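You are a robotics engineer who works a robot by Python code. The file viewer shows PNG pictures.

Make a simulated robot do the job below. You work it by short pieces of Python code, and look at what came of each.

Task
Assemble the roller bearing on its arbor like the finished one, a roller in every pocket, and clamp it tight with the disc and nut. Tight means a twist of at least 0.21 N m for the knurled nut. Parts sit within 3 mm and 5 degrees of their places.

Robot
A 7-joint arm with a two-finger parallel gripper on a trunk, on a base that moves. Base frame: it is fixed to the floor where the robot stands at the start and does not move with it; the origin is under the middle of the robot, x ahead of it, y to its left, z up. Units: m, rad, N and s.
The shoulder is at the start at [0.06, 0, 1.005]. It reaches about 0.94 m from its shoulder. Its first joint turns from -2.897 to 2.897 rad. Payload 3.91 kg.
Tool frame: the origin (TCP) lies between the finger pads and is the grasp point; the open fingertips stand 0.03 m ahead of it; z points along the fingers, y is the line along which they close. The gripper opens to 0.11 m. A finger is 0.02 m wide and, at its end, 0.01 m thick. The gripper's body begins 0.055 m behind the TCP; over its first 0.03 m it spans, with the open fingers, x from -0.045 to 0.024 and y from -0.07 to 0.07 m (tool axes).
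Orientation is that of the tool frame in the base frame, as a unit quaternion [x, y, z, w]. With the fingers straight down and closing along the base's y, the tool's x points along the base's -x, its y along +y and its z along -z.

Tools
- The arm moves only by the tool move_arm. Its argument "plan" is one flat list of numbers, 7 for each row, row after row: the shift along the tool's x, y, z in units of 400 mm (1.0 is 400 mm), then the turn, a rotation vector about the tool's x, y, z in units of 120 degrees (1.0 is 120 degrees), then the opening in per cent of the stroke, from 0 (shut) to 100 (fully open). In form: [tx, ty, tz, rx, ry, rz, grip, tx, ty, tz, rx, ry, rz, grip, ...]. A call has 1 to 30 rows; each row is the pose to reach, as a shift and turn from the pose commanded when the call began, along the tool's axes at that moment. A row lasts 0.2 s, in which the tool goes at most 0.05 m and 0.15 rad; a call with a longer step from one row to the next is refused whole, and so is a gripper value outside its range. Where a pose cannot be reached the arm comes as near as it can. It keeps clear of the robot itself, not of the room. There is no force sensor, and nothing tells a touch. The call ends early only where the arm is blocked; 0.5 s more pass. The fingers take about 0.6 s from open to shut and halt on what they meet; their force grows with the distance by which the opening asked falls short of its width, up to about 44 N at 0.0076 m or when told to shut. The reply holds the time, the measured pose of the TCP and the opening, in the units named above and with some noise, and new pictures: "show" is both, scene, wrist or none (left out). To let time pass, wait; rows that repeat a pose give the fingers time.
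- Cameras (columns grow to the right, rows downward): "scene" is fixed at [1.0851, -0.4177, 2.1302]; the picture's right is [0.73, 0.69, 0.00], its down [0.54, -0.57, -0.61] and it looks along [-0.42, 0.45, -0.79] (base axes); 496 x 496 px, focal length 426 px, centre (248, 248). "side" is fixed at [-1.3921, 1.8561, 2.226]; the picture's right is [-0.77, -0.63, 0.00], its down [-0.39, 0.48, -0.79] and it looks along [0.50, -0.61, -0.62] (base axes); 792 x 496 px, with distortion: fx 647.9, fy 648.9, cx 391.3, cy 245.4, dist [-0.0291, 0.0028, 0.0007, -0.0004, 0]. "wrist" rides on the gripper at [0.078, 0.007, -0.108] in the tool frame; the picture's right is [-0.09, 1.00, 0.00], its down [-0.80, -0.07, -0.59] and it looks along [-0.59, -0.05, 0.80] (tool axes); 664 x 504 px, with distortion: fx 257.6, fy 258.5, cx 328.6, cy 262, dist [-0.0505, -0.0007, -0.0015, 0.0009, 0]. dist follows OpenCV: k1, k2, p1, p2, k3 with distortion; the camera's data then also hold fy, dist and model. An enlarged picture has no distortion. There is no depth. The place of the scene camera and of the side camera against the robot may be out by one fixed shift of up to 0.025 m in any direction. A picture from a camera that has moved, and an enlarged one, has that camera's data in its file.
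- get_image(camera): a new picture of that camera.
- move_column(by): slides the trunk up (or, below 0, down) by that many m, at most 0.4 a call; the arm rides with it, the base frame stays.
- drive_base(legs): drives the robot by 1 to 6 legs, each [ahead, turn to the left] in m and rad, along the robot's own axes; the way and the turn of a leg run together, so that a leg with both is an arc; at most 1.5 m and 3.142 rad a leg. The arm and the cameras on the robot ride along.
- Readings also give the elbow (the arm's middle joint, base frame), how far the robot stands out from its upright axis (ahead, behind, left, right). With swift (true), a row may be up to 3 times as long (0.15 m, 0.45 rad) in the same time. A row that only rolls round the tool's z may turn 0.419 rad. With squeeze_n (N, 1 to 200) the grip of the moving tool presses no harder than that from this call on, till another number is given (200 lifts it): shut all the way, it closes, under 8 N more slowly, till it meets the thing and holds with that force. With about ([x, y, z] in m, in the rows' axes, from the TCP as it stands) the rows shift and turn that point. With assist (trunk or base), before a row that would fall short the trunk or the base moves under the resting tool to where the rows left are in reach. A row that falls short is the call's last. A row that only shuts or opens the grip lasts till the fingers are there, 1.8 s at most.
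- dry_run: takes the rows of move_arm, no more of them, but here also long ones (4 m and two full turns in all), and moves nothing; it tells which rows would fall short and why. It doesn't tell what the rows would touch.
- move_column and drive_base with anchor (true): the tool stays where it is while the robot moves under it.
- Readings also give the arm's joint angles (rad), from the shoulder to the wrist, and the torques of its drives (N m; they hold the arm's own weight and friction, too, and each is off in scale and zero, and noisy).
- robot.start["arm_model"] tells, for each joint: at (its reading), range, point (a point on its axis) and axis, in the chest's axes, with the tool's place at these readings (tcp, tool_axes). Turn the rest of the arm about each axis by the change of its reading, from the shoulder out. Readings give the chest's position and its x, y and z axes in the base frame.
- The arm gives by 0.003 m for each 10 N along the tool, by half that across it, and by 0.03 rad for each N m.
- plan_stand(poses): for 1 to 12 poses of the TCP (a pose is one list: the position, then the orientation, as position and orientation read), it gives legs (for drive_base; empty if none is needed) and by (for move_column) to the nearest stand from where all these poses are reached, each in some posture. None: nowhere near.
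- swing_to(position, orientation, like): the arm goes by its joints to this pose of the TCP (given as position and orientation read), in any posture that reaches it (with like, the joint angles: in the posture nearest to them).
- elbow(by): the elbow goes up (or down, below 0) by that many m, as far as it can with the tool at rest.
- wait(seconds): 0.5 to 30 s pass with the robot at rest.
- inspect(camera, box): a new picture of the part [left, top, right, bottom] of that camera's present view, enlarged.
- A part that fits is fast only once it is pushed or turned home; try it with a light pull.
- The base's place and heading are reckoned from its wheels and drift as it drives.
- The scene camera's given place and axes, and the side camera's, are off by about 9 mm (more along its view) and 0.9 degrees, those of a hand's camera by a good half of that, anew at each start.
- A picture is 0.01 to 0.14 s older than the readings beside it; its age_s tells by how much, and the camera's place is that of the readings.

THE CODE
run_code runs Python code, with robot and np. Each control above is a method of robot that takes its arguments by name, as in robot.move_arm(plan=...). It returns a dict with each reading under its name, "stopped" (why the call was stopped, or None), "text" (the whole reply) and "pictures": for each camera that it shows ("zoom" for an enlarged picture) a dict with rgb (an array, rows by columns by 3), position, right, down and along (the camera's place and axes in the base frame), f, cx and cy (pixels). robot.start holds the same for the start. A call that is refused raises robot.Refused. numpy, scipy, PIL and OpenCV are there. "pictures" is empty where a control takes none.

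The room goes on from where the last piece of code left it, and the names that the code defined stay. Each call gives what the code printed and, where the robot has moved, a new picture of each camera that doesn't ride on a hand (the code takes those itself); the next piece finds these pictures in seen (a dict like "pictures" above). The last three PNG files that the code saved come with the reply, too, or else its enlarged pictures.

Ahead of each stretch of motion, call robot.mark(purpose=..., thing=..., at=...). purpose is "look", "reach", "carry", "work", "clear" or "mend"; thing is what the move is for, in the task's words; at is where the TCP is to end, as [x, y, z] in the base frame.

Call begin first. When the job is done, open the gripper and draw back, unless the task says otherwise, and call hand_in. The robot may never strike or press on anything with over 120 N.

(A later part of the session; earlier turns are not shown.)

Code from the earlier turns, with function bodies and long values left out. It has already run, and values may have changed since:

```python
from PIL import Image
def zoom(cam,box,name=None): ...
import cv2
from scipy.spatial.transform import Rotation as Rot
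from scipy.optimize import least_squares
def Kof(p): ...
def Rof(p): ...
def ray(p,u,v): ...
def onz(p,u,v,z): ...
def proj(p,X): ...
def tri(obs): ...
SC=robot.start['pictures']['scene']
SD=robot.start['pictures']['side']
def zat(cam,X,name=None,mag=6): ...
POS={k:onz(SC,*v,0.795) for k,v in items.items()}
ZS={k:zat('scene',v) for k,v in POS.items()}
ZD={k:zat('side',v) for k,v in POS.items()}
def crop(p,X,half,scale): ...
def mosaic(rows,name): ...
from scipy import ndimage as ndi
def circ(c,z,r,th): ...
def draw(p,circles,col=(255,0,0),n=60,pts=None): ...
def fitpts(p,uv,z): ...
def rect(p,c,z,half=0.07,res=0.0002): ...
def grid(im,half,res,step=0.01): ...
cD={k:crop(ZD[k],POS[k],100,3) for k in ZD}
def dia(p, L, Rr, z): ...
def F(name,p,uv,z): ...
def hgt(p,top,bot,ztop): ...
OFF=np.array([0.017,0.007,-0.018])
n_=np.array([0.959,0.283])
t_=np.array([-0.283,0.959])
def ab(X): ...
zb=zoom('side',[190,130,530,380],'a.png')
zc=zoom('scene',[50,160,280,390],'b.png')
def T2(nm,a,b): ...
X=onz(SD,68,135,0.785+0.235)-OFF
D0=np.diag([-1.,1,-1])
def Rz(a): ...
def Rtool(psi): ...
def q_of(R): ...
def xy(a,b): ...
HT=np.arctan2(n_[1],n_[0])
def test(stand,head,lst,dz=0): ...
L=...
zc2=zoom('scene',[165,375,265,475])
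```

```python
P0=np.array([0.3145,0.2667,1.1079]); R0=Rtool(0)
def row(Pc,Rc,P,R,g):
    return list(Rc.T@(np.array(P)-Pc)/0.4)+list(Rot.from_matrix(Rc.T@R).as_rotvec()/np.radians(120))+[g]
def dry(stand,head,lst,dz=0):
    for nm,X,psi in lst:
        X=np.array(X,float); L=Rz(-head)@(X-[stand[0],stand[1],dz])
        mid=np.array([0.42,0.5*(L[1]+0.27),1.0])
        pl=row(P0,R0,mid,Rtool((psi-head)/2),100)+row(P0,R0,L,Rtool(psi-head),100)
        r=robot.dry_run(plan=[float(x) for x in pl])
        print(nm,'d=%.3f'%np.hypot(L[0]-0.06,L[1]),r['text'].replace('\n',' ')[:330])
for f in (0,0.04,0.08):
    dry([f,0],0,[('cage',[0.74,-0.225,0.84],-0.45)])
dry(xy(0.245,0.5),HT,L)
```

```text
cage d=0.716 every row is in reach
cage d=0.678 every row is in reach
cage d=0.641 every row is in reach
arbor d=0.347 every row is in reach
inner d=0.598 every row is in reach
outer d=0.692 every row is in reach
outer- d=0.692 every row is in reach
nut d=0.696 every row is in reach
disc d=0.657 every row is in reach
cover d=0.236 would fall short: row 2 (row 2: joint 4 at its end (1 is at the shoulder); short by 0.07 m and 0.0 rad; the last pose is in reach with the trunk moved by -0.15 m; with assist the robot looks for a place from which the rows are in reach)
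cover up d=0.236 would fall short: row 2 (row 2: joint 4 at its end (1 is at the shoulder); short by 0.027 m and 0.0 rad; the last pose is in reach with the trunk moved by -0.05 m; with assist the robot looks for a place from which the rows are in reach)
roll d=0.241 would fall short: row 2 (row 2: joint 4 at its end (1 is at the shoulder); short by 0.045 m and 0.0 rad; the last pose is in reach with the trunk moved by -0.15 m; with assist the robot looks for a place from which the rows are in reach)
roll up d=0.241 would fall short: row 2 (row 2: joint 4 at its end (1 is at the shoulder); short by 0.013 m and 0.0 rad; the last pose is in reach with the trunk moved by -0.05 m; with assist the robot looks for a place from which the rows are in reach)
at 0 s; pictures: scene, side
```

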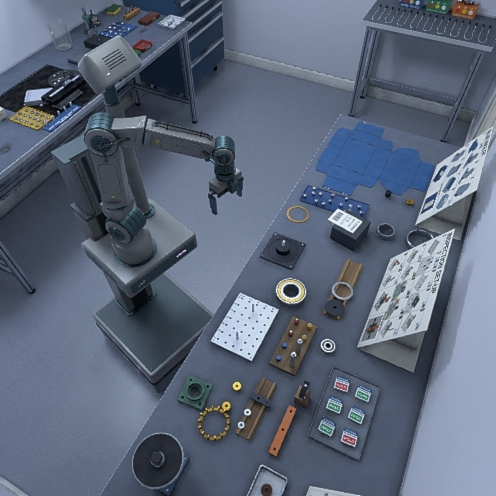

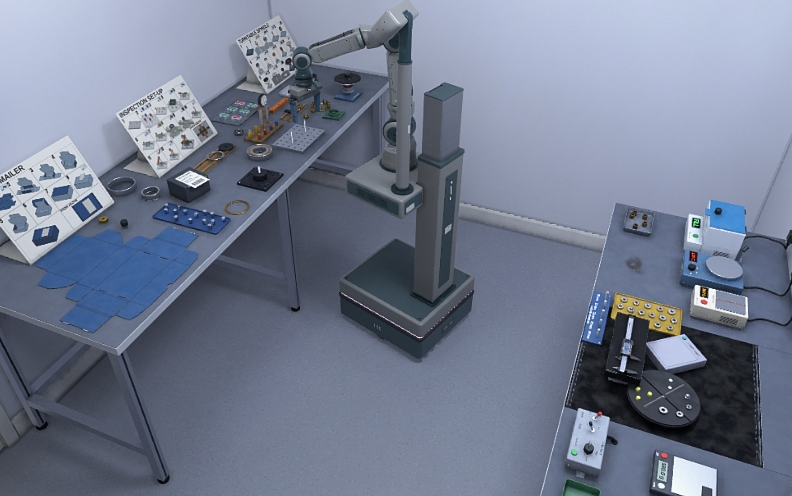

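```python
AM=robot.start['arm_model']
def fk(q):
    Tm=np.eye(4); pts=[]
    for i in range(7):
        p=np.array(AM['point'][i]); a=np.array(AM['axis'][i]); a=a/np.linalg.norm(a)
        pts.append(Tm[:3,:3]@p+Tm[:3,3])
        R=Rot.from_rotvec(a*(q[i]-AM['at'][i])).as_matrix(); M=np.eye(4); M[:3,:3]=R; M[:3,3]=p-R@p; Tm=Tm@M
    return Tm[:3,:3]@AM['tcp']+Tm[:3,3], Tm[:3,:3]@np.array(AM['tool_axes']).T, np.array(pts)
for q4 in (0.035,0.2,0.4,0.6,0.9,2.2,2.4,2.565):
    q=np.array(AM['at']); q[3]=q4; print(q4,np.linalg.norm(fk(q)[2][5]-[0.06,0,0]))

class S: pass
S.P=P0.copy(); S.R=R0.copy(); S.g=100.; S.log=[]; S.last=robot.start
def psi_of(R): return np.arctan2(-R[1,0],-R[0,0])
from scipy.spatial.transform import Slerp
def make_rows(wps,v=0.045,w=0.14,blend=0.03,acc=0.018,vend=0.004):
    """wps: list of dict(p=,R= or psi=,g=,v=): smooth path with rounded corners; returns absolute rows"""
    Ps=[S.P.copy()];Rs=[S.R.copy()];Gs=[S.g];Vs=[]
    for q in wps:
        Ps.append(np.array(q.get('p',Ps[-1]),float))
        Rs.append(q['R'] if 'R' in q else (Rtool(q['psi']) if 'psi' in q else Rs[-1]))
        Gs.append(q.get('g',Gs[-1])); Vs.append(q.get('v',v))
    rv=[np.zeros(3)]
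    for i in range(1,len(Rs)): rv.append(rv[-1]+Rot.from_matrix(Rs[i]@Rs[i-1].T).as_rotvec())
    X=np.array([np.r_[p,r,g] for p,r,g in zip(Ps,rv,Gs)])
    k=0.045/w
    def L(a,b): return max(np.linalg.norm(b[:3]-a[:3]),k*np.linalg.norm(b[3:6]-a[3:6]),1e-5)
    pts=[X[0]];vv=[Vs[0]]
    for i in range(1,len(X)):
        if i<len(X)-1:
            b=wps[i-1].get('b',blend); l0=L(X[i-1],X[i]); l1=L(X[i],X[i+1])
            A=X[i]+(X[i-1]-X[i])*min(b/l0,0.5); B=X[i]+(X[i+1]-X[i])*min(b/l1,0.5)
        else: A=B=X[i]
        s0=pts[-1]
        for t in np.linspace(0,1,41)[1:]: pts.append(s0+(A-s0)*t); vv.append(Vs[i-1])
        if i<len(X)-1:
            for t in np.linspace(0,1,21)[1:]:
                pts.append((1-t)**2*A+2*t*(1-t)*X[i]+t*t*B); vv.append(min(Vs[i-1]*(1-t)+Vs[i]*t,max(0.7*b,0.012)*1.5))
    pts=np.array(pts); vv=np.array(vv)
    ds=np.array([max(np.linalg.norm(d[:3]),k*np.linalg.norm(d[3:6]),1e-8) for d in np.diff(pts,axis=0)])
    vv[0]=min(vv[0],0.008); vv[-1]=min(vv[-1],vend)
    for i in range(1,len(vv)): vv[i]=min(vv[i],np.sqrt(vv[i-1]**2+2*acc*ds[i-1]))
    for i in range(len(vv)-2,-1,-1): vv[i]=min(vv[i],np.sqrt(vv[i+1]**2+2*acc*ds[i]))
    t=np.r_[0,np.cumsum(2*ds/(vv[1:]+vv[:-1]))]; n=max(1,int(np.ceil(t[-1])))
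    Y=np.array([np.interp(np.linspace(0,t[-1],n+1)[1:],t,pts[:,j]) for j in range(7)]).T
    out=[(y[:3],Rot.from_rotvec(y[3:6]).as_matrix()@S.R,float(np.clip(y[6],0,100))) for y in Y]
    out[-1]=(Ps[-1],Rs[-1],Gs[-1])
    return out
def flat(rows):
    pl=[]
    for p,R,g in rows: pl+=row(S.P,S.R,p,R,g)
    return [float(x) for x in pl]
def meas(r): return np.array(r['position']),Rot.from_quat(r['orientation']).as_matrix()
def send(rows,quiet=False,**kw):
    while rows:
        part,rows=rows[:30],rows[30:]
        r=robot.move_arm(plan=flat(part),**kw)
        S.P,S.R,S.g=part[-1][0].copy(),part[-1][1].copy(),part[-1][2]; S.last=r
        p,R=meas(r); S.log.append((S.P.copy(),S.R.copy(),r))
        if not quiet or r['stopped']:
            print('t=%.1f'%r['time_s'],'n',len(part),'cmd',S.P,'err mm',np.round((p-S.P)*1e3,1),'rot mrad',np.round(Rot.from_matrix(R@S.R.T).as_rotvec()*1e3,1),'w',r['width'],'q',r['joint angles'],'tq',r['joint torques'],'chest',r['chest position'],'STOP '+r['stopped'] if r['stopped'] else '')
        if r['stopped']: print(r['text']); raise RuntimeError('stopped')
    return r
def go(*wps,kw={},**o): return send(make_rows(list(wps),**o),**kw)
def check(*wps,**o):
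    rows=make_rows(list(wps),**o); print(len(rows),robot.dry_run(plan=flat(rows[:30]))['text'][:400])
CAGE=np.array([0.757,-0.218])-OFF[:2]
psiC=np.radians(-25.7)
check(dict(p=[0.56,0.02,1.05],psi=psiC*0.6,b=0.15),dict(p=[*CAGE,0.96],psi=psiC,b=0.04),dict(p=[*CAGE,0.84]))
check(dict(p=[0.56,0.02,1.05],psi=psiC*0.6,b=0.15),dict(p=[CAGE[0]+0.012,CAGE[1]-0.005,0.93],psi=psiC,b=0.04),dict(p=[CAGE[0]+0.012,CAGE[1]-0.005,0.84]))
```

```text
0.035 0.7312065558196276
0.2 0.7338988846467845
0.4 0.7304812324399944
0.6 0.7197771961904573
0.9 0.6903141380580747
2.2 0.3993641938707913
2.4 0.3361154641815089
2.565 0.2814732860318637
20 every row is in reach
20 every row is in reach
at 0 s; pictures: scene, side
```

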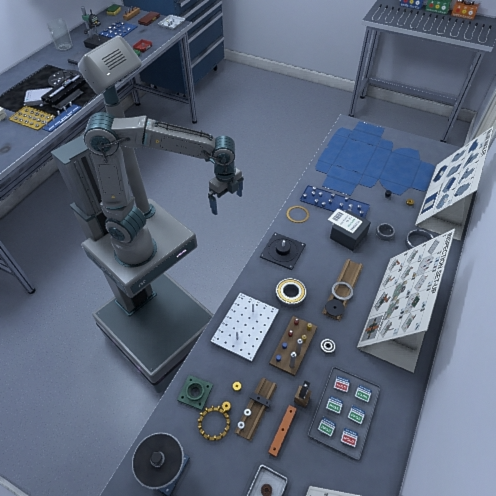

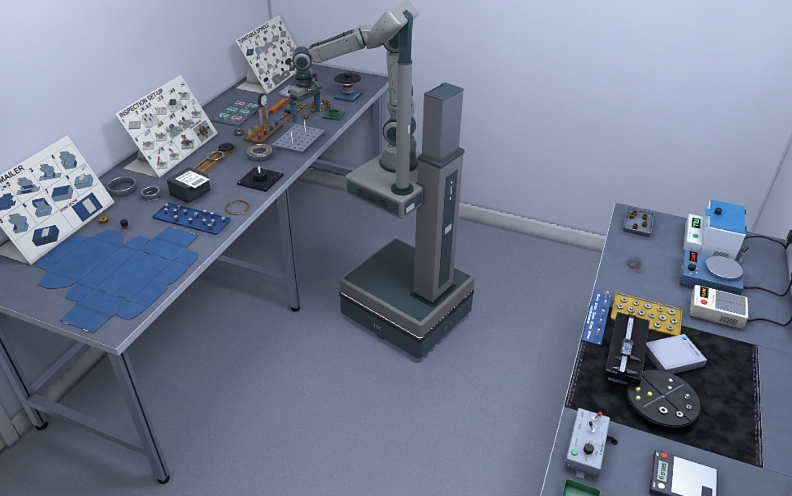

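```python
def wz(box):
    p=robot.inspect(camera='wrist',box=[float(b) for b in box])['pictures']['zoom']; p=dict(p); p['cx']-=0.5; p['cy']-=0.5; return p
def snap(mag=4,region=(0,0,664,380)):
    """stitched, undistorted enlargement of the wrist view"""
    w,h=664/mag,504/mag; l,t,r,b=region
    nx=int(np.ceil((r-l-w)/(w*0.9)))+1; ny=int(np.ceil((b-t-h)/(h*0.9)))+1
    f=257.6*mag; cx=(328.6-l)*mag; cy=(262-t)*mag; W=int((r-l)*mag); H=int((b-t)*mag)
    out=np.zeros((H,W,3),np.float32); wt=np.zeros((H,W),np.float32)
    yy,xx=np.mgrid[0:504,0:664]; ww=np.minimum(np.minimum(xx,663-xx),np.minimum(yy,503-yy)).astype(np.float32); ww=np.clip(ww-2,0,30)
    for y0 in np.linspace(t,b-h,max(ny,1)):
        for x0 in np.linspace(l,r-w,max(nx,1)):
            p=wz([x0,y0,x0+w,y0+h]); s=f/p['f']
            M=np.array([[s,0,cx-s*p['cx']],[0,s,cy-s*p['cy']]])
            a=cv2.warpAffine(ww,M,(W,H)); out+=cv2.warpAffine(p['rgb'].astype(np.float32),M,(W,H),flags=cv2.INTER_CUBIC)*a[...,None]; wt+=a
    q=dict(p); q.update(rgb=np.clip(out/np.maximum(wt,1e-6)[...,None],0,255).astype(np.uint8),f=f,cx=cx,cy=cy)
    q['cmd']=(S.P.copy(),S.R.copy()); q['meas']=meas(S.last); q['width']=S.last['width']; q['nom']=(np.array(p['position']),Rof(p))
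    return q
import time
t0=time.time(); s0=snap(4,(110,100,664,380)); print(time.time()-t0,s0['rgb'].shape)
Image.fromarray(s0['rgb']).save('a.png')
Pm,Rm=meas(robot.start); print(Rm.T@(s0['position']-Pm)); print(Rof(s0)@Rm)
print(robot.get_image(camera='wrist').keys())
```

```text
18.665515661239624 (1120, 2216, 3)
[ 0.0786  0.005  -0.1102]
[[-0.0862  0.9963 -0.0006]
 [-0.8012 -0.0696 -0.5943]
 [-0.5921 -0.0507  0.8043]]
dict_keys(['stopped', 'text', 'taken', 'pictures'])
at 0 s; pictures: none, as the robot has not moved
```

View /workdir/runs/start0/a.png

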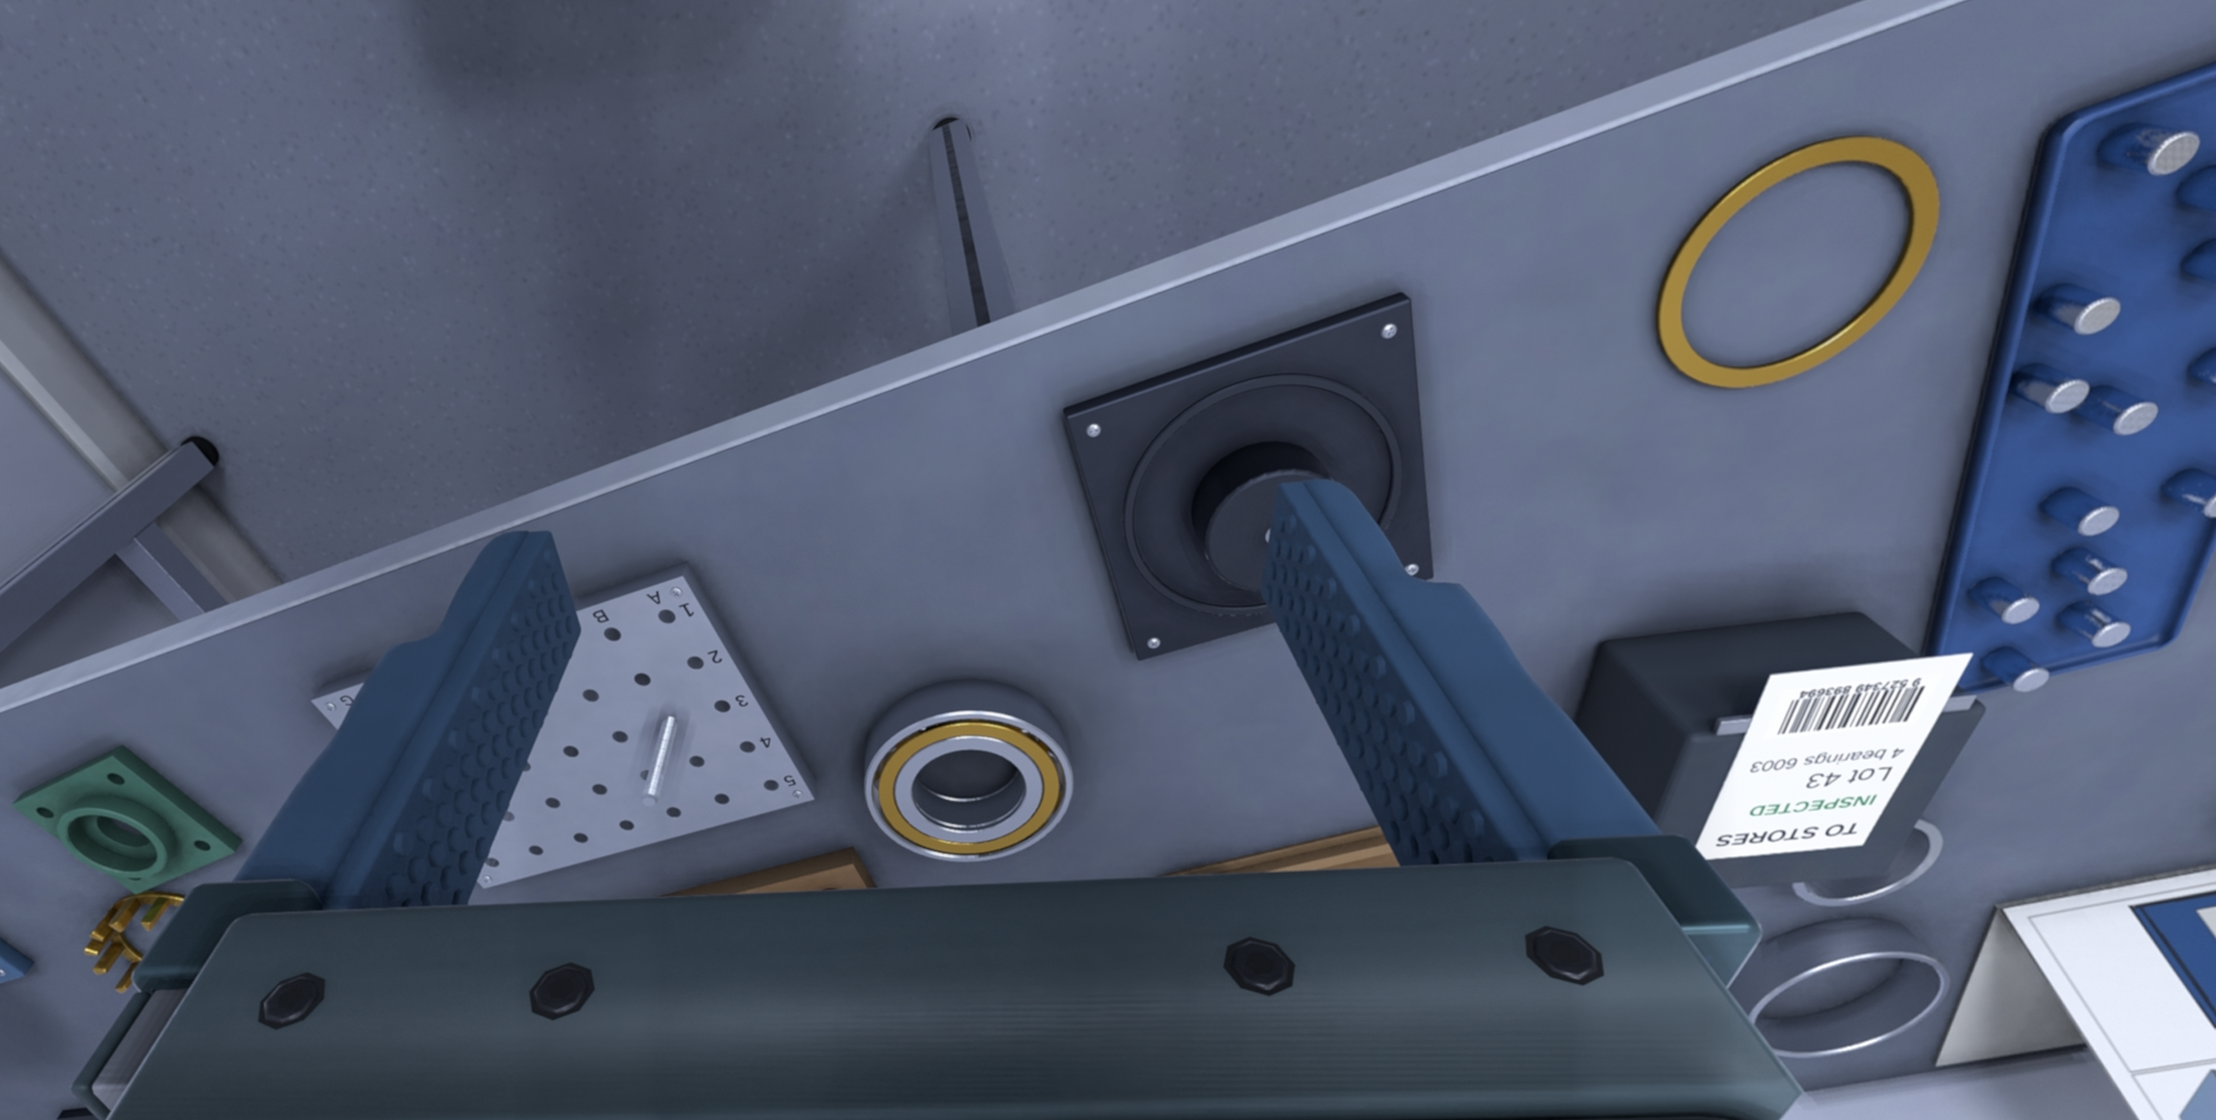

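```python
def sub(p,l,t,r,b,s=2,gain=1.0):
    q=dict(p); M=np.array([[s,0,-l*s],[0,s,-t*s]],float)
    q['rgb']=np.clip(cv2.warpAffine(p['rgb'],M,(int((r-l)*s),int((b-t)*s)),flags=cv2.INTER_CUBIC).astype(float)*gain,0,255).astype(np.uint8)
    q['f']=p['f']*s; q['cx']=(p['cx']-l)*s; q['cy']=(p['cy']-t)*s; q.pop('fy',None); return q
pl=sub(s0,280,510,620,930,2.5,2.2); pr=sub(s0,1240,460,1580,880,2.5,2.2)
mosaic([[pl,pr]],'a.png')
```

```text
at 0 s; pictures: a.png
```

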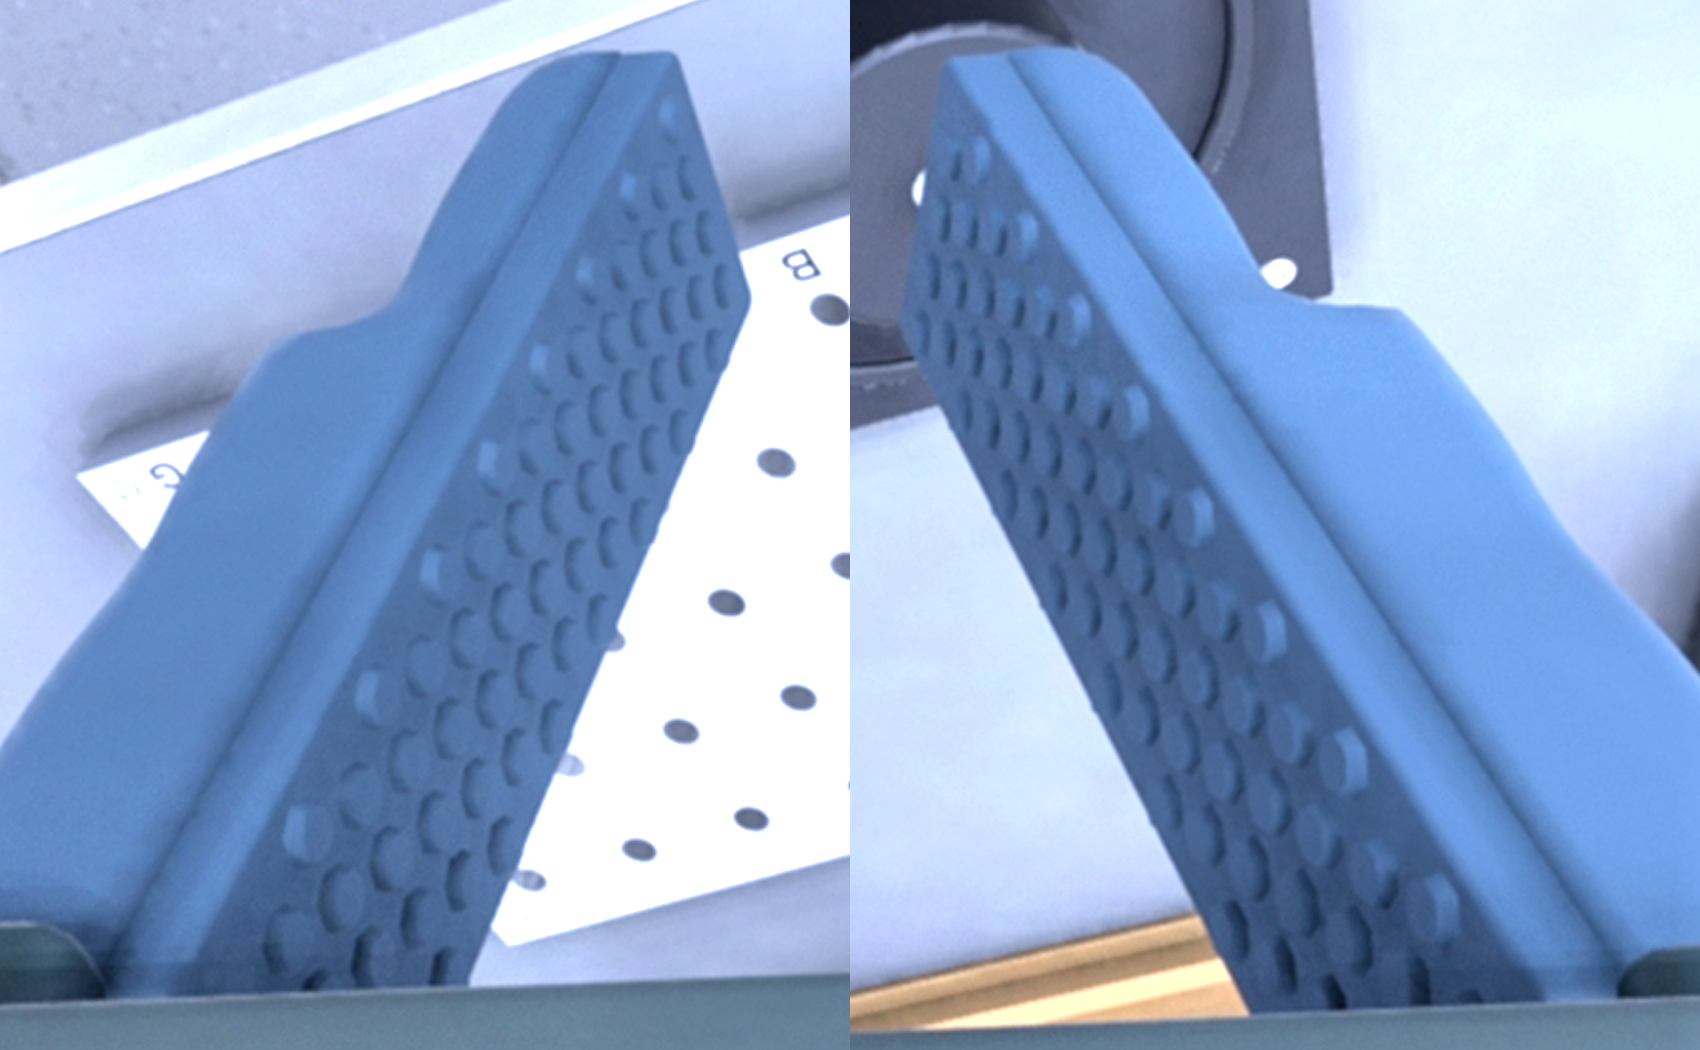

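View /workdir/runs/start0/a.png

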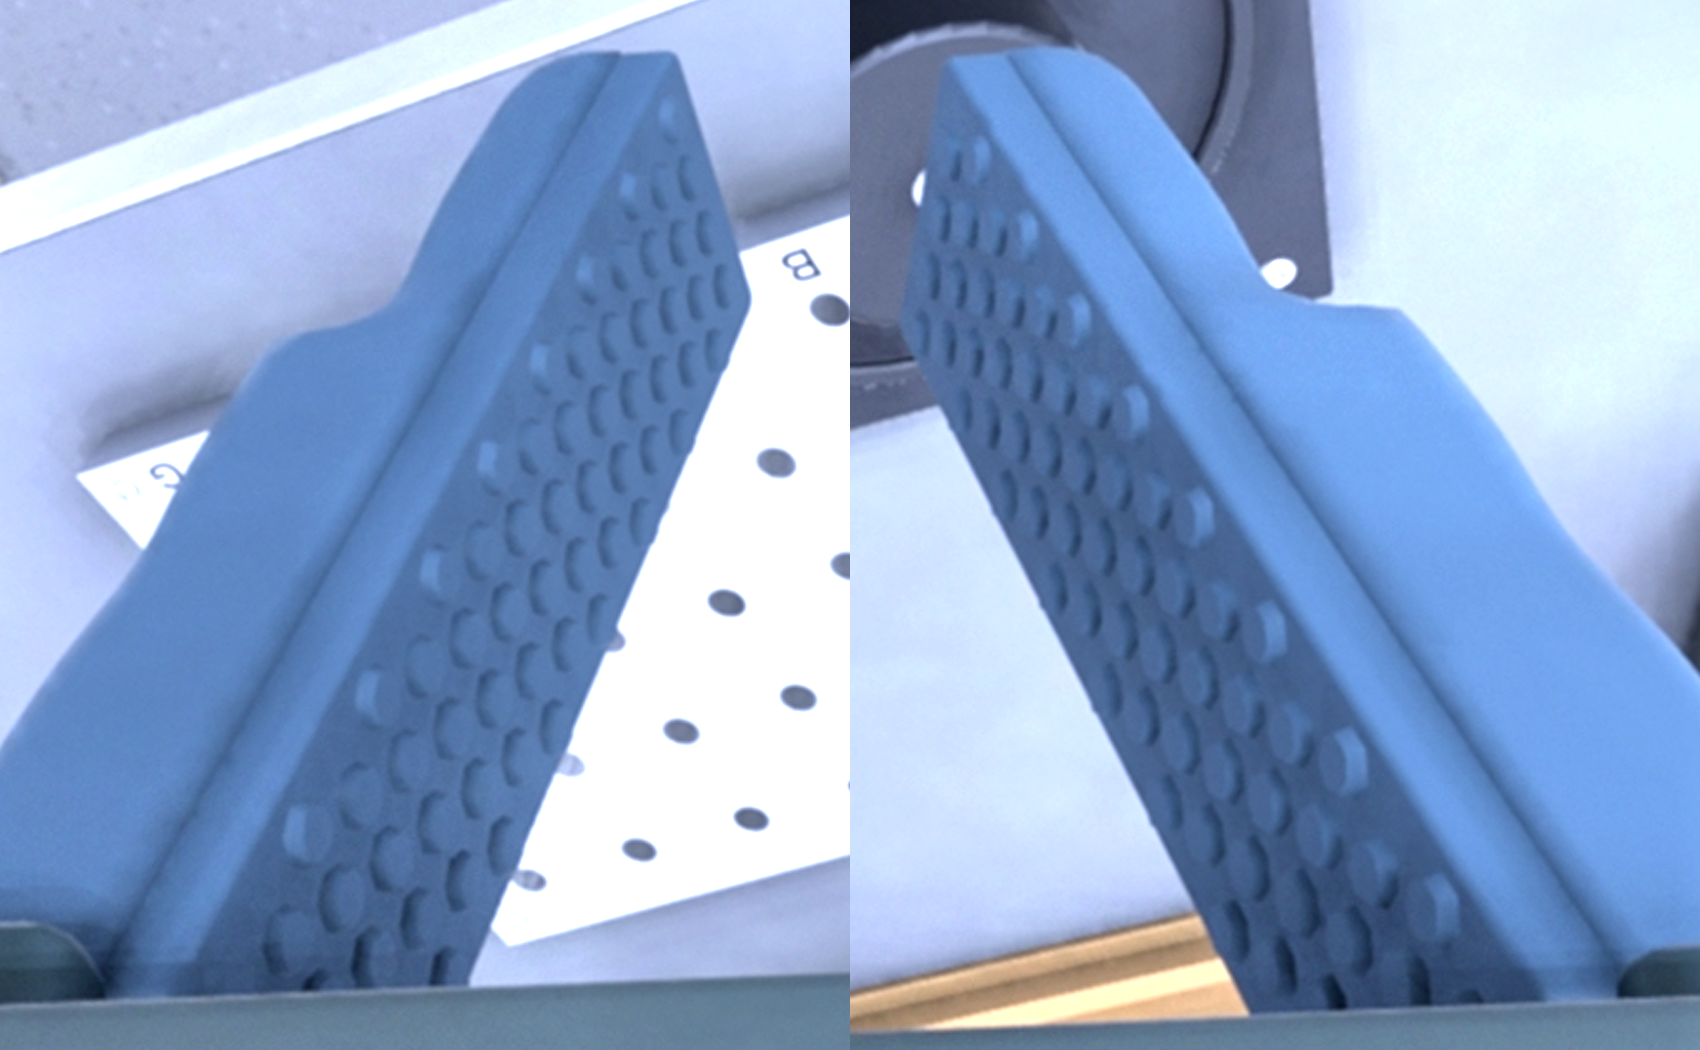

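```python
Cn_p=Rm.T@(s0['position']-Pm); Cn_R=Rof(s0)@Rm   # rows: right, down, along in the tool frame
U,_,Vt=np.linalg.svd(Cn_R); Cn_R=U@Vt
def camT(x): return Cn_p+x[:3], Cn_R@Rot.from_rotvec(x[3:6]).as_matrix().T
def nrm(p,u,v): return np.array([(u-p['cx'])/p['f'],(v-p['cy'])/p['f'],1.])
LN={('n',-1):[(665,72),(560,255),(440,480),(330,700),(200,950)],('f',-1):[(748,310),(690,440),(620,615),(520,860),(470,980)],('t',-1):[(682,65),(750,292)],
('n',1):[(955,72),(1050,220),(1160,395),(1300,610),(1420,795),(1535,975)],('f',1):[(905,345),(990,505),(1092,705),(1150,820),(1248,1005)],('t',1):[(941,70),(902,315)]}
SCR=[(291,1000),(562,990),(1259,965),(1564,954)]
def finger_res(x,ex):
    c,Rc=camT(x); hw,zs,y1,y2=ex; out=[]
    for (k,s),pts in LN.items():
        for u,v in pts:
            d=Rc.T@(nrm(pl,u,v) if s<0 else nrm(pr,u-850,v)); X=c+d*(s*0.0555-c[1])/d[1]
            out.append({'n':X[0]-hw,'f':X[0]+hw,'t':X[2]-0.03}[k]/0.0003)
    for (u,v),y in zip(SCR,(-y1,-y2,y2,y1)):
        d=Rc.T@nrm(s0,u,v); X=c+d*(0.024-c[0])/d[0]; out+=[(X[1]-y)/0.0001,(X[2]-zs)/0.0001]
    return out
sol=least_squares(lambda x:np.r_[finger_res(x[:6],x[6:]),x[:3]/0.005,x[3:6]/0.01],np.r_[np.zeros(6),0.01,-0.06,0.06,0.03])
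print(sol.x,np.round(sol.fun,1)); print(np.sqrt(np.diag(np.linalg.inv(sol.jac.T@sol.jac))))
S.cal=sol.x[:6].copy(); S.fex=sol.x[6:].copy(); print(camT(S.cal))
def fix(p,pose=None):
    """picture with the calibrated camera pose"""
    P,R=pose if pose is not None else p['meas']; c,Rc=camT(S.cal); q=dict(p)
    q['position']=P+R@c; q['right'],q['down'],q['along']=(Rc@R.T); return q
a0=fix(s0,s0['cmd'])
for z in (0.805,0.81,0.815):
    P=np.array([onz(a0,*s,z) for s in [(1389,330),(1412,569),(1154,643),(1093,430)]]); print(z,P.mean(0),np.array([np.linalg.norm(P[i]-P[(i+1)%4]) for i in range(4)]))
```

```text
[ 0.0073 -0.0013  0.0012  0.0173 -0.0007 -0.0044  0.0097 -0.0645  0.0449  0.0246] [-0.9  0.9  0.7 -0.9 -1.5  0.5  1.6  0.3 -0.6 -0.7  0.8 -0.2  0.   0.1 -0.2  0.4  0.7  0.7 -1.   0.1 -0.2 -0.5  0.3  0.3 -0.9 -0.3 -0.1 -0.3  0.1
 -0.3 -0.  -0.3 -0.   1.5 -0.3  0.2  1.7 -0.1 -0.4]
[0.0003 0.0001 0.0003 0.0006 0.0027 0.0011 0.0001 0.0002 0.0001 0.0001]
(array([ 0.0859,  0.0038, -0.109 ]), array([[-0.0818,  0.9965,  0.0166],
       [-0.8011, -0.0559, -0.5959],
       [-0.5929, -0.062 ,  0.8029]]))
0.805 [0.464  0.4172 0.805 ] [0.121  0.1211 0.1211 0.1213]
0.81 [0.4611 0.4154 0.81  ] [0.1195 0.1197 0.1197 0.1199]
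0.815 [0.4583 0.4136 0.815 ] [0.118  0.1182 0.1182 0.1184]
at 0 s; pictures: none, as the robot has not moved
```

```python
OFF=np.array([0.0193,0.010,-0.016]); ZT=0.800
CAGE=np.array([0.757,-0.218])-OFF[:2]+[0,0.004]
robot.mark(purpose='reach',thing='cage',at=[float(CAGE[0]),float(CAGE[1]),0.836])
go(dict(p=[0.56,0.02,1.05],psi=psiC*0.6,b=0.15),dict(p=[CAGE[0]-0.01,CAGE[1]+0.004,0.95],psi=psiC,b=0.04),dict(p=[*CAGE,0.895]))
s1=snap(4,(130,40,530,380)); a1=fix(s1)
Image.fromarray(s1['rgb']).save('a.png')
Image.fromarray(grid(rect(a1,CAGE,ZT+0.003,0.08,0.00016),0.08,0.00016)).save('b.png')
```

```text
t=4.1 n 18 cmd [ 0.7377 -0.224   0.895 ] err mm [ 1.   2.6 -0.7] rot mrad [ 0.4  1.9 -1.2] w 0.1099 q [0.316, 1.161, 0.003, 0.581, -0.003, 1.405, 0.134] tq [0.21, -19.51, 0.02, -10.6, 0.07, 0.03, 0.09] chest [0.001, -0.0002, 1.0038]
at 4 s; pictures: scene, side, a.png, b.png
```

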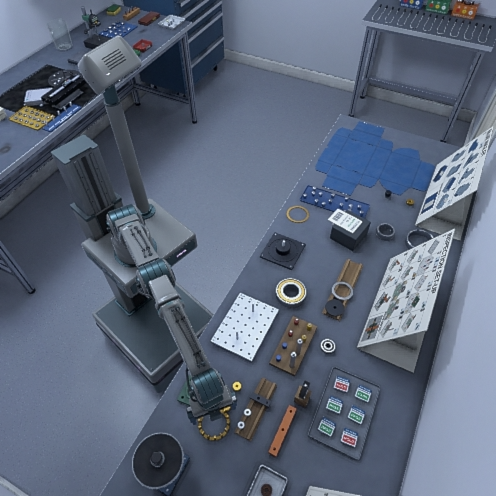

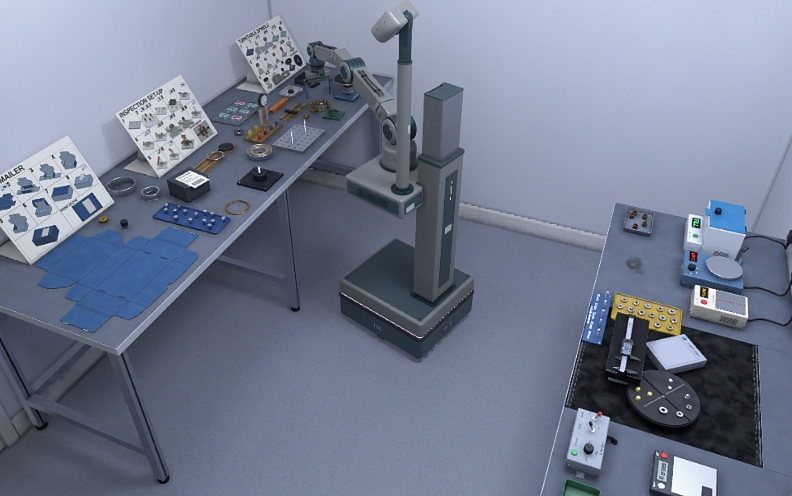

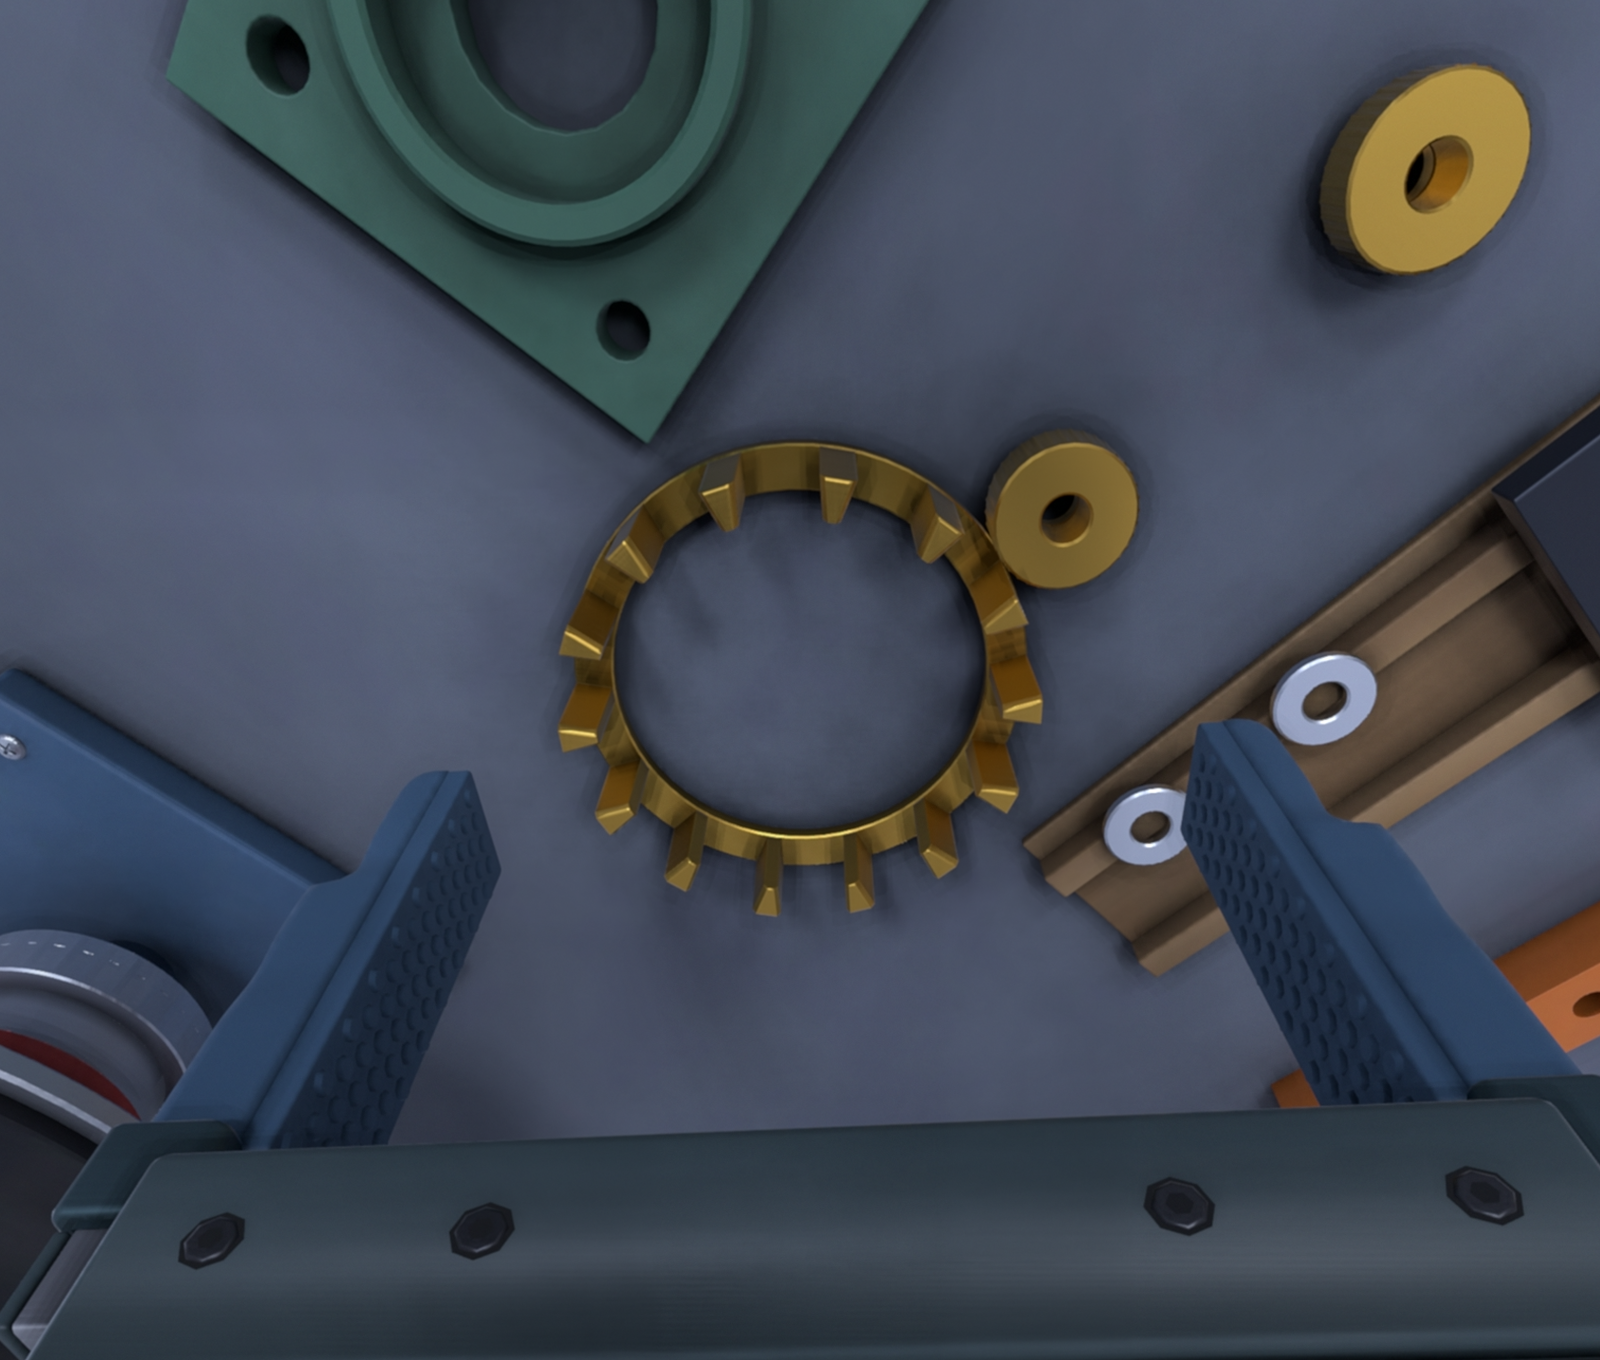

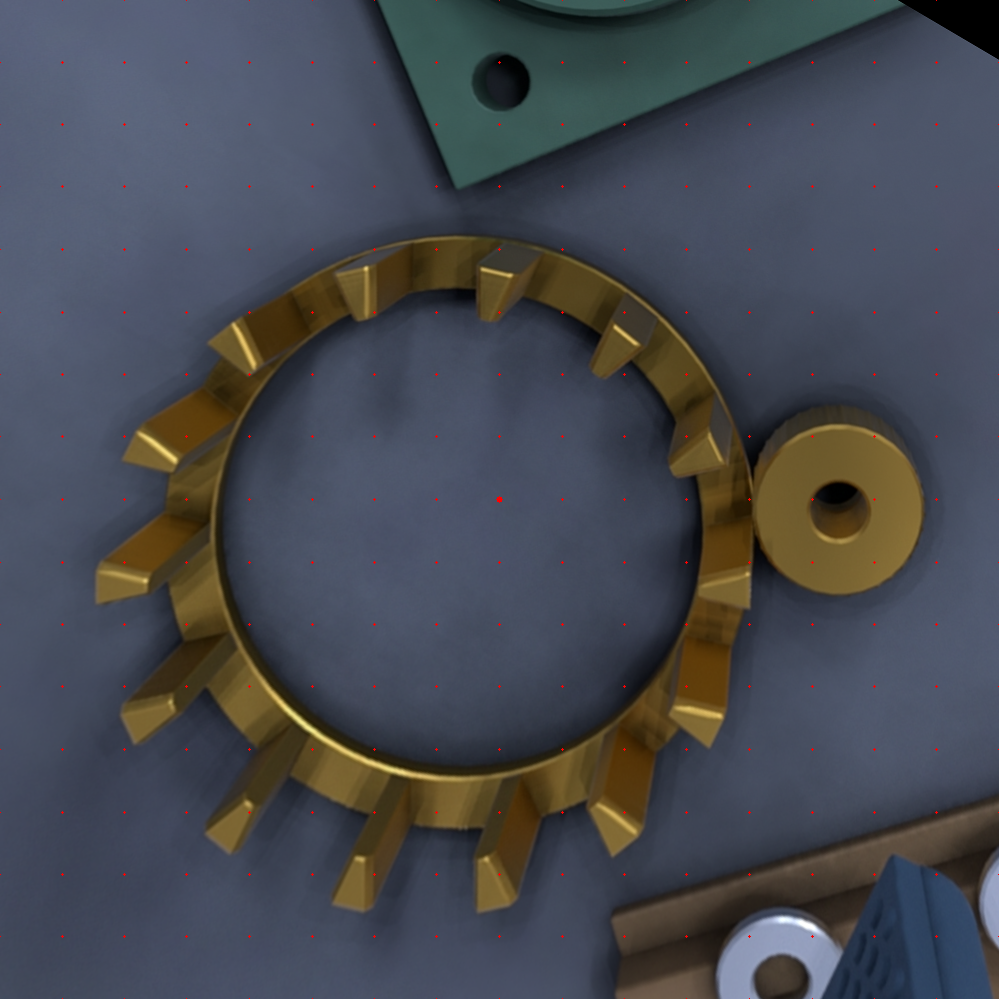

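```python
def gray(p,ch=None):
    a=p['rgb'].astype(np.float32)
    if ch=='brass': return a[...,0]-a[...,2]
    return a.mean(2)
def edge_pts(p,c,z,r,th,sign=0,win=0.0015,ch=None,sig=1.0,minc=1.5,img=None):
    """radial edge search on the plane z; returns pixel points"""
    G=ndi.gaussian_filter(gray(p,ch),sig) if img is None else img; rr=np.arange(-win,win+1e-9,0.00005); out=[]
    for t in th:
        X=np.c_[c[0]+(r+rr)*np.cos(t),c[1]+(r+rr)*np.sin(t),np.full(len(rr),z)]; uv=proj(p,X)
        if uv.min()<2 or uv[:,0].max()>G.shape[1]-3 or uv[:,1].max()>G.shape[0]-3: continue
        v=ndi.map_coordinates(G,[uv[:,1],uv[:,0]],order=1); g=np.gradient(ndi.gaussian_filter1d(v,2))*4
        g=np.abs(g) if sign==0 else g*sign
        i=np.argmax(g)
        if 0<i<len(rr)-1 and g[i]>minc: out.append(uv[i])
    return np.array(out)
def backz(p,uv,z):
    uv=np.atleast_2d(uv); d=np.c_[(uv[:,0]-p['cx'])/p['f'],(uv[:,1]-p['cy'])/p.get('fy',p['f']),np.ones(len(uv))]@Rof(p)
    return p['position']+d*((z-p['position'][2])/d[:,2])[:,None]
def rfit(p,uv,z,c0,r0,fixr=False):
    P=backz(p,uv,z)[:,:2]
    f=lambda x:(np.linalg.norm(P-x[:2],axis=1)-(r0 if fixr else x[2]))*1e3
    s=least_squares(f,np.r_[c0[:2],r0],loss='cauchy',f_scale=0.1,x_scale=0.001)
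    return s.x[:2],(r0 if fixr else s.x[2]),np.median(np.abs(s.fun)),len(P)
TH=np.linspace(0,2*np.pi,180,endpoint=False)
def cfit(p,c,z,r,sign=0,win=0.0015,ch=None,th=TH,fixr=False,name='',**k):
    for w_ in (win,min(win,0.0007)):
        uv=edge_pts(p,c,z,r,th,sign,w_,ch,**k); c,r,e,n=rfit(p,uv,z,c,r,fixr)
    if name is not None: print(name,'c',c,'D %.2f'%(2000*r),'med %.2f n %d'%(e,n))
    return c,r,uv
c0=CAGE+[0.0052,-0.0063]
co,ro,_=cfit(a1,c0,0.803,0.047,-1,ch='brass',name='cage OD'); ci,ri,_=cfit(a1,c0,0.803,0.039,1,ch='brass',name='cage ID')
PT=np.array([(722,503),(837,497),(937,538),(1006,614),(1022,710),(998,799),(939,862),(860,898),(768,902),(682,876),(615,820),(578,739),(580,644),(631,562)],float)
for z in (0.822,0.824,0.826):
    P=backz(a1,PT,z)[:,:2]; c=P.mean(0); an=np.arctan2(*(P-c).T[::-1]); print(z,c,np.linalg.norm(P-c,axis=1).mean(),np.degrees(np.angle(np.exp(14j*an).sum())/14))
q=np.array(S.last['joint angles']); print(fk(q)[0]+S.last['chest position'],S.last['position'])
print(S.last['text'])
```

```text
cage OD c [ 0.7429 -0.2304] D 94.74 med 0.05 n 132
cage ID c [ 0.7429 -0.2304] D 77.96 med 0.05 n 168
0.822 [ 0.7434 -0.2307] 0.044143908342470006 12.6258901464913
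0.824 [ 0.7425 -0.2302] 0.043657467734993634 12.625890146491312
0.826 [ 0.7416 -0.2296] 0.04317102712751729 12.625890146491296
[ 0.7395 -0.2216  0.8934] [0.7387, -0.2214, 0.8943]
time_s: 4.1
position: [0.7387, -0.2214, 0.8943]
orientation: [0.223, 0.975, 0.0, -0.001]
width: 0.1099
joint angles: [0.316, 1.161, 0.003, 0.581, -0.003, 1.405, 0.134]
joint torques: [0.21, -19.51, 0.02, -10.6, 0.07, 0.03, 0.09]
elbow: [0.4046, -0.1139, 1.1236]
joints allow a turn about the tool's z of: [2.967, -3.316]
trunk travel left (down, up): [-0.45, 0.16]
robot x, y, heading: [0.0032, -0.0012, -0.004]
stands out: [0.789, 0.25, 0.258, 0.29]
chest position: [0.001, -0.0002, 1.0038]
chest axes: [[1.0, 0.0, -0.0002], [0.0, 1.0, 0.0], [0.0002, 0.0, 1.0]]
at 4 s; pictures: none, as the robot has not moved
```

```python
for i in range(4):
    r=robot.wait(seconds=0.5); print(r['position'],r['orientation'],r['joint angles'],r['joint torques'])
def half(p): q=dict(p); q['cx']-=0.5; q['cy']-=0.5; return q
zi=half(ZS['inner']); zd=half(ZD['inner'])
for nm,p in (('S',zi),('D',zd)):
    c0=[0.7252,0.7846] if nm=='S' else onz(cD['inner'],278,242,0.8075)[:2]
    c,r,_=cfit(p,c0,0.8075,0.030,0,0.001,name=nm+' bore',sig=0.5)
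    cfit(p,c0,0.8075,0.0356,0,0.001,name=nm+' race',sig=0.5)
    im=crop(p,np.r_[c,0.797],70,7)
    globals()['im'+nm]=draw(im,[(c,0.8075,0.030),(c,0.8075,0.0357),(c,0.7875,0.0385),(c,0.7845,0.0385)])
mosaic([[imS,imD]],'a.png')
```

```text
[0.7387, -0.2211, 0.8946] [0.223, 0.975, 0.0, -0.001] [0.316, 1.159, 0.003, 0.583, -0.003, 1.403, 0.134] [0.63, -19.3, -0.07, -10.84, 0.11, 0.12, 0.05]
[0.7387, -0.2212, 0.8947] [0.223, 0.975, 0.0, -0.001] [0.316, 1.159, 0.003, 0.583, -0.003, 1.403, 0.134] [0.61, -19.25, -0.11, -11.12, 0.07, 0.15, 0.06]
[0.7387, -0.2212, 0.8947] [0.223, 0.975, 0.0, -0.001] [0.316, 1.159, 0.003, 0.583, -0.003, 1.403, 0.134] [0.48, -19.05, -0.02, -11.0, 0.09, 0.15, 0.07]
[0.7387, -0.2212, 0.8947] [0.223, 0.975, 0.0, -0.001] [0.316, 1.159, 0.003, 0.583, -0.003, 1.403, 0.134] [0.75, -19.16, -0.08, -11.14, 0.07, 0.18, 0.06]
S bore c [0.7257 0.7841] D 59.61 med 0.11 n 180
S race c [0.7256 0.7841] D 71.30 med 0.15 n 180
D bore c [0.7304 0.7887] D 59.95 med 0.19 n 180
D race c [0.7306 0.7886] D 71.85 med 0.22 n 180
at 6 s; pictures: scene, side, a.png
```

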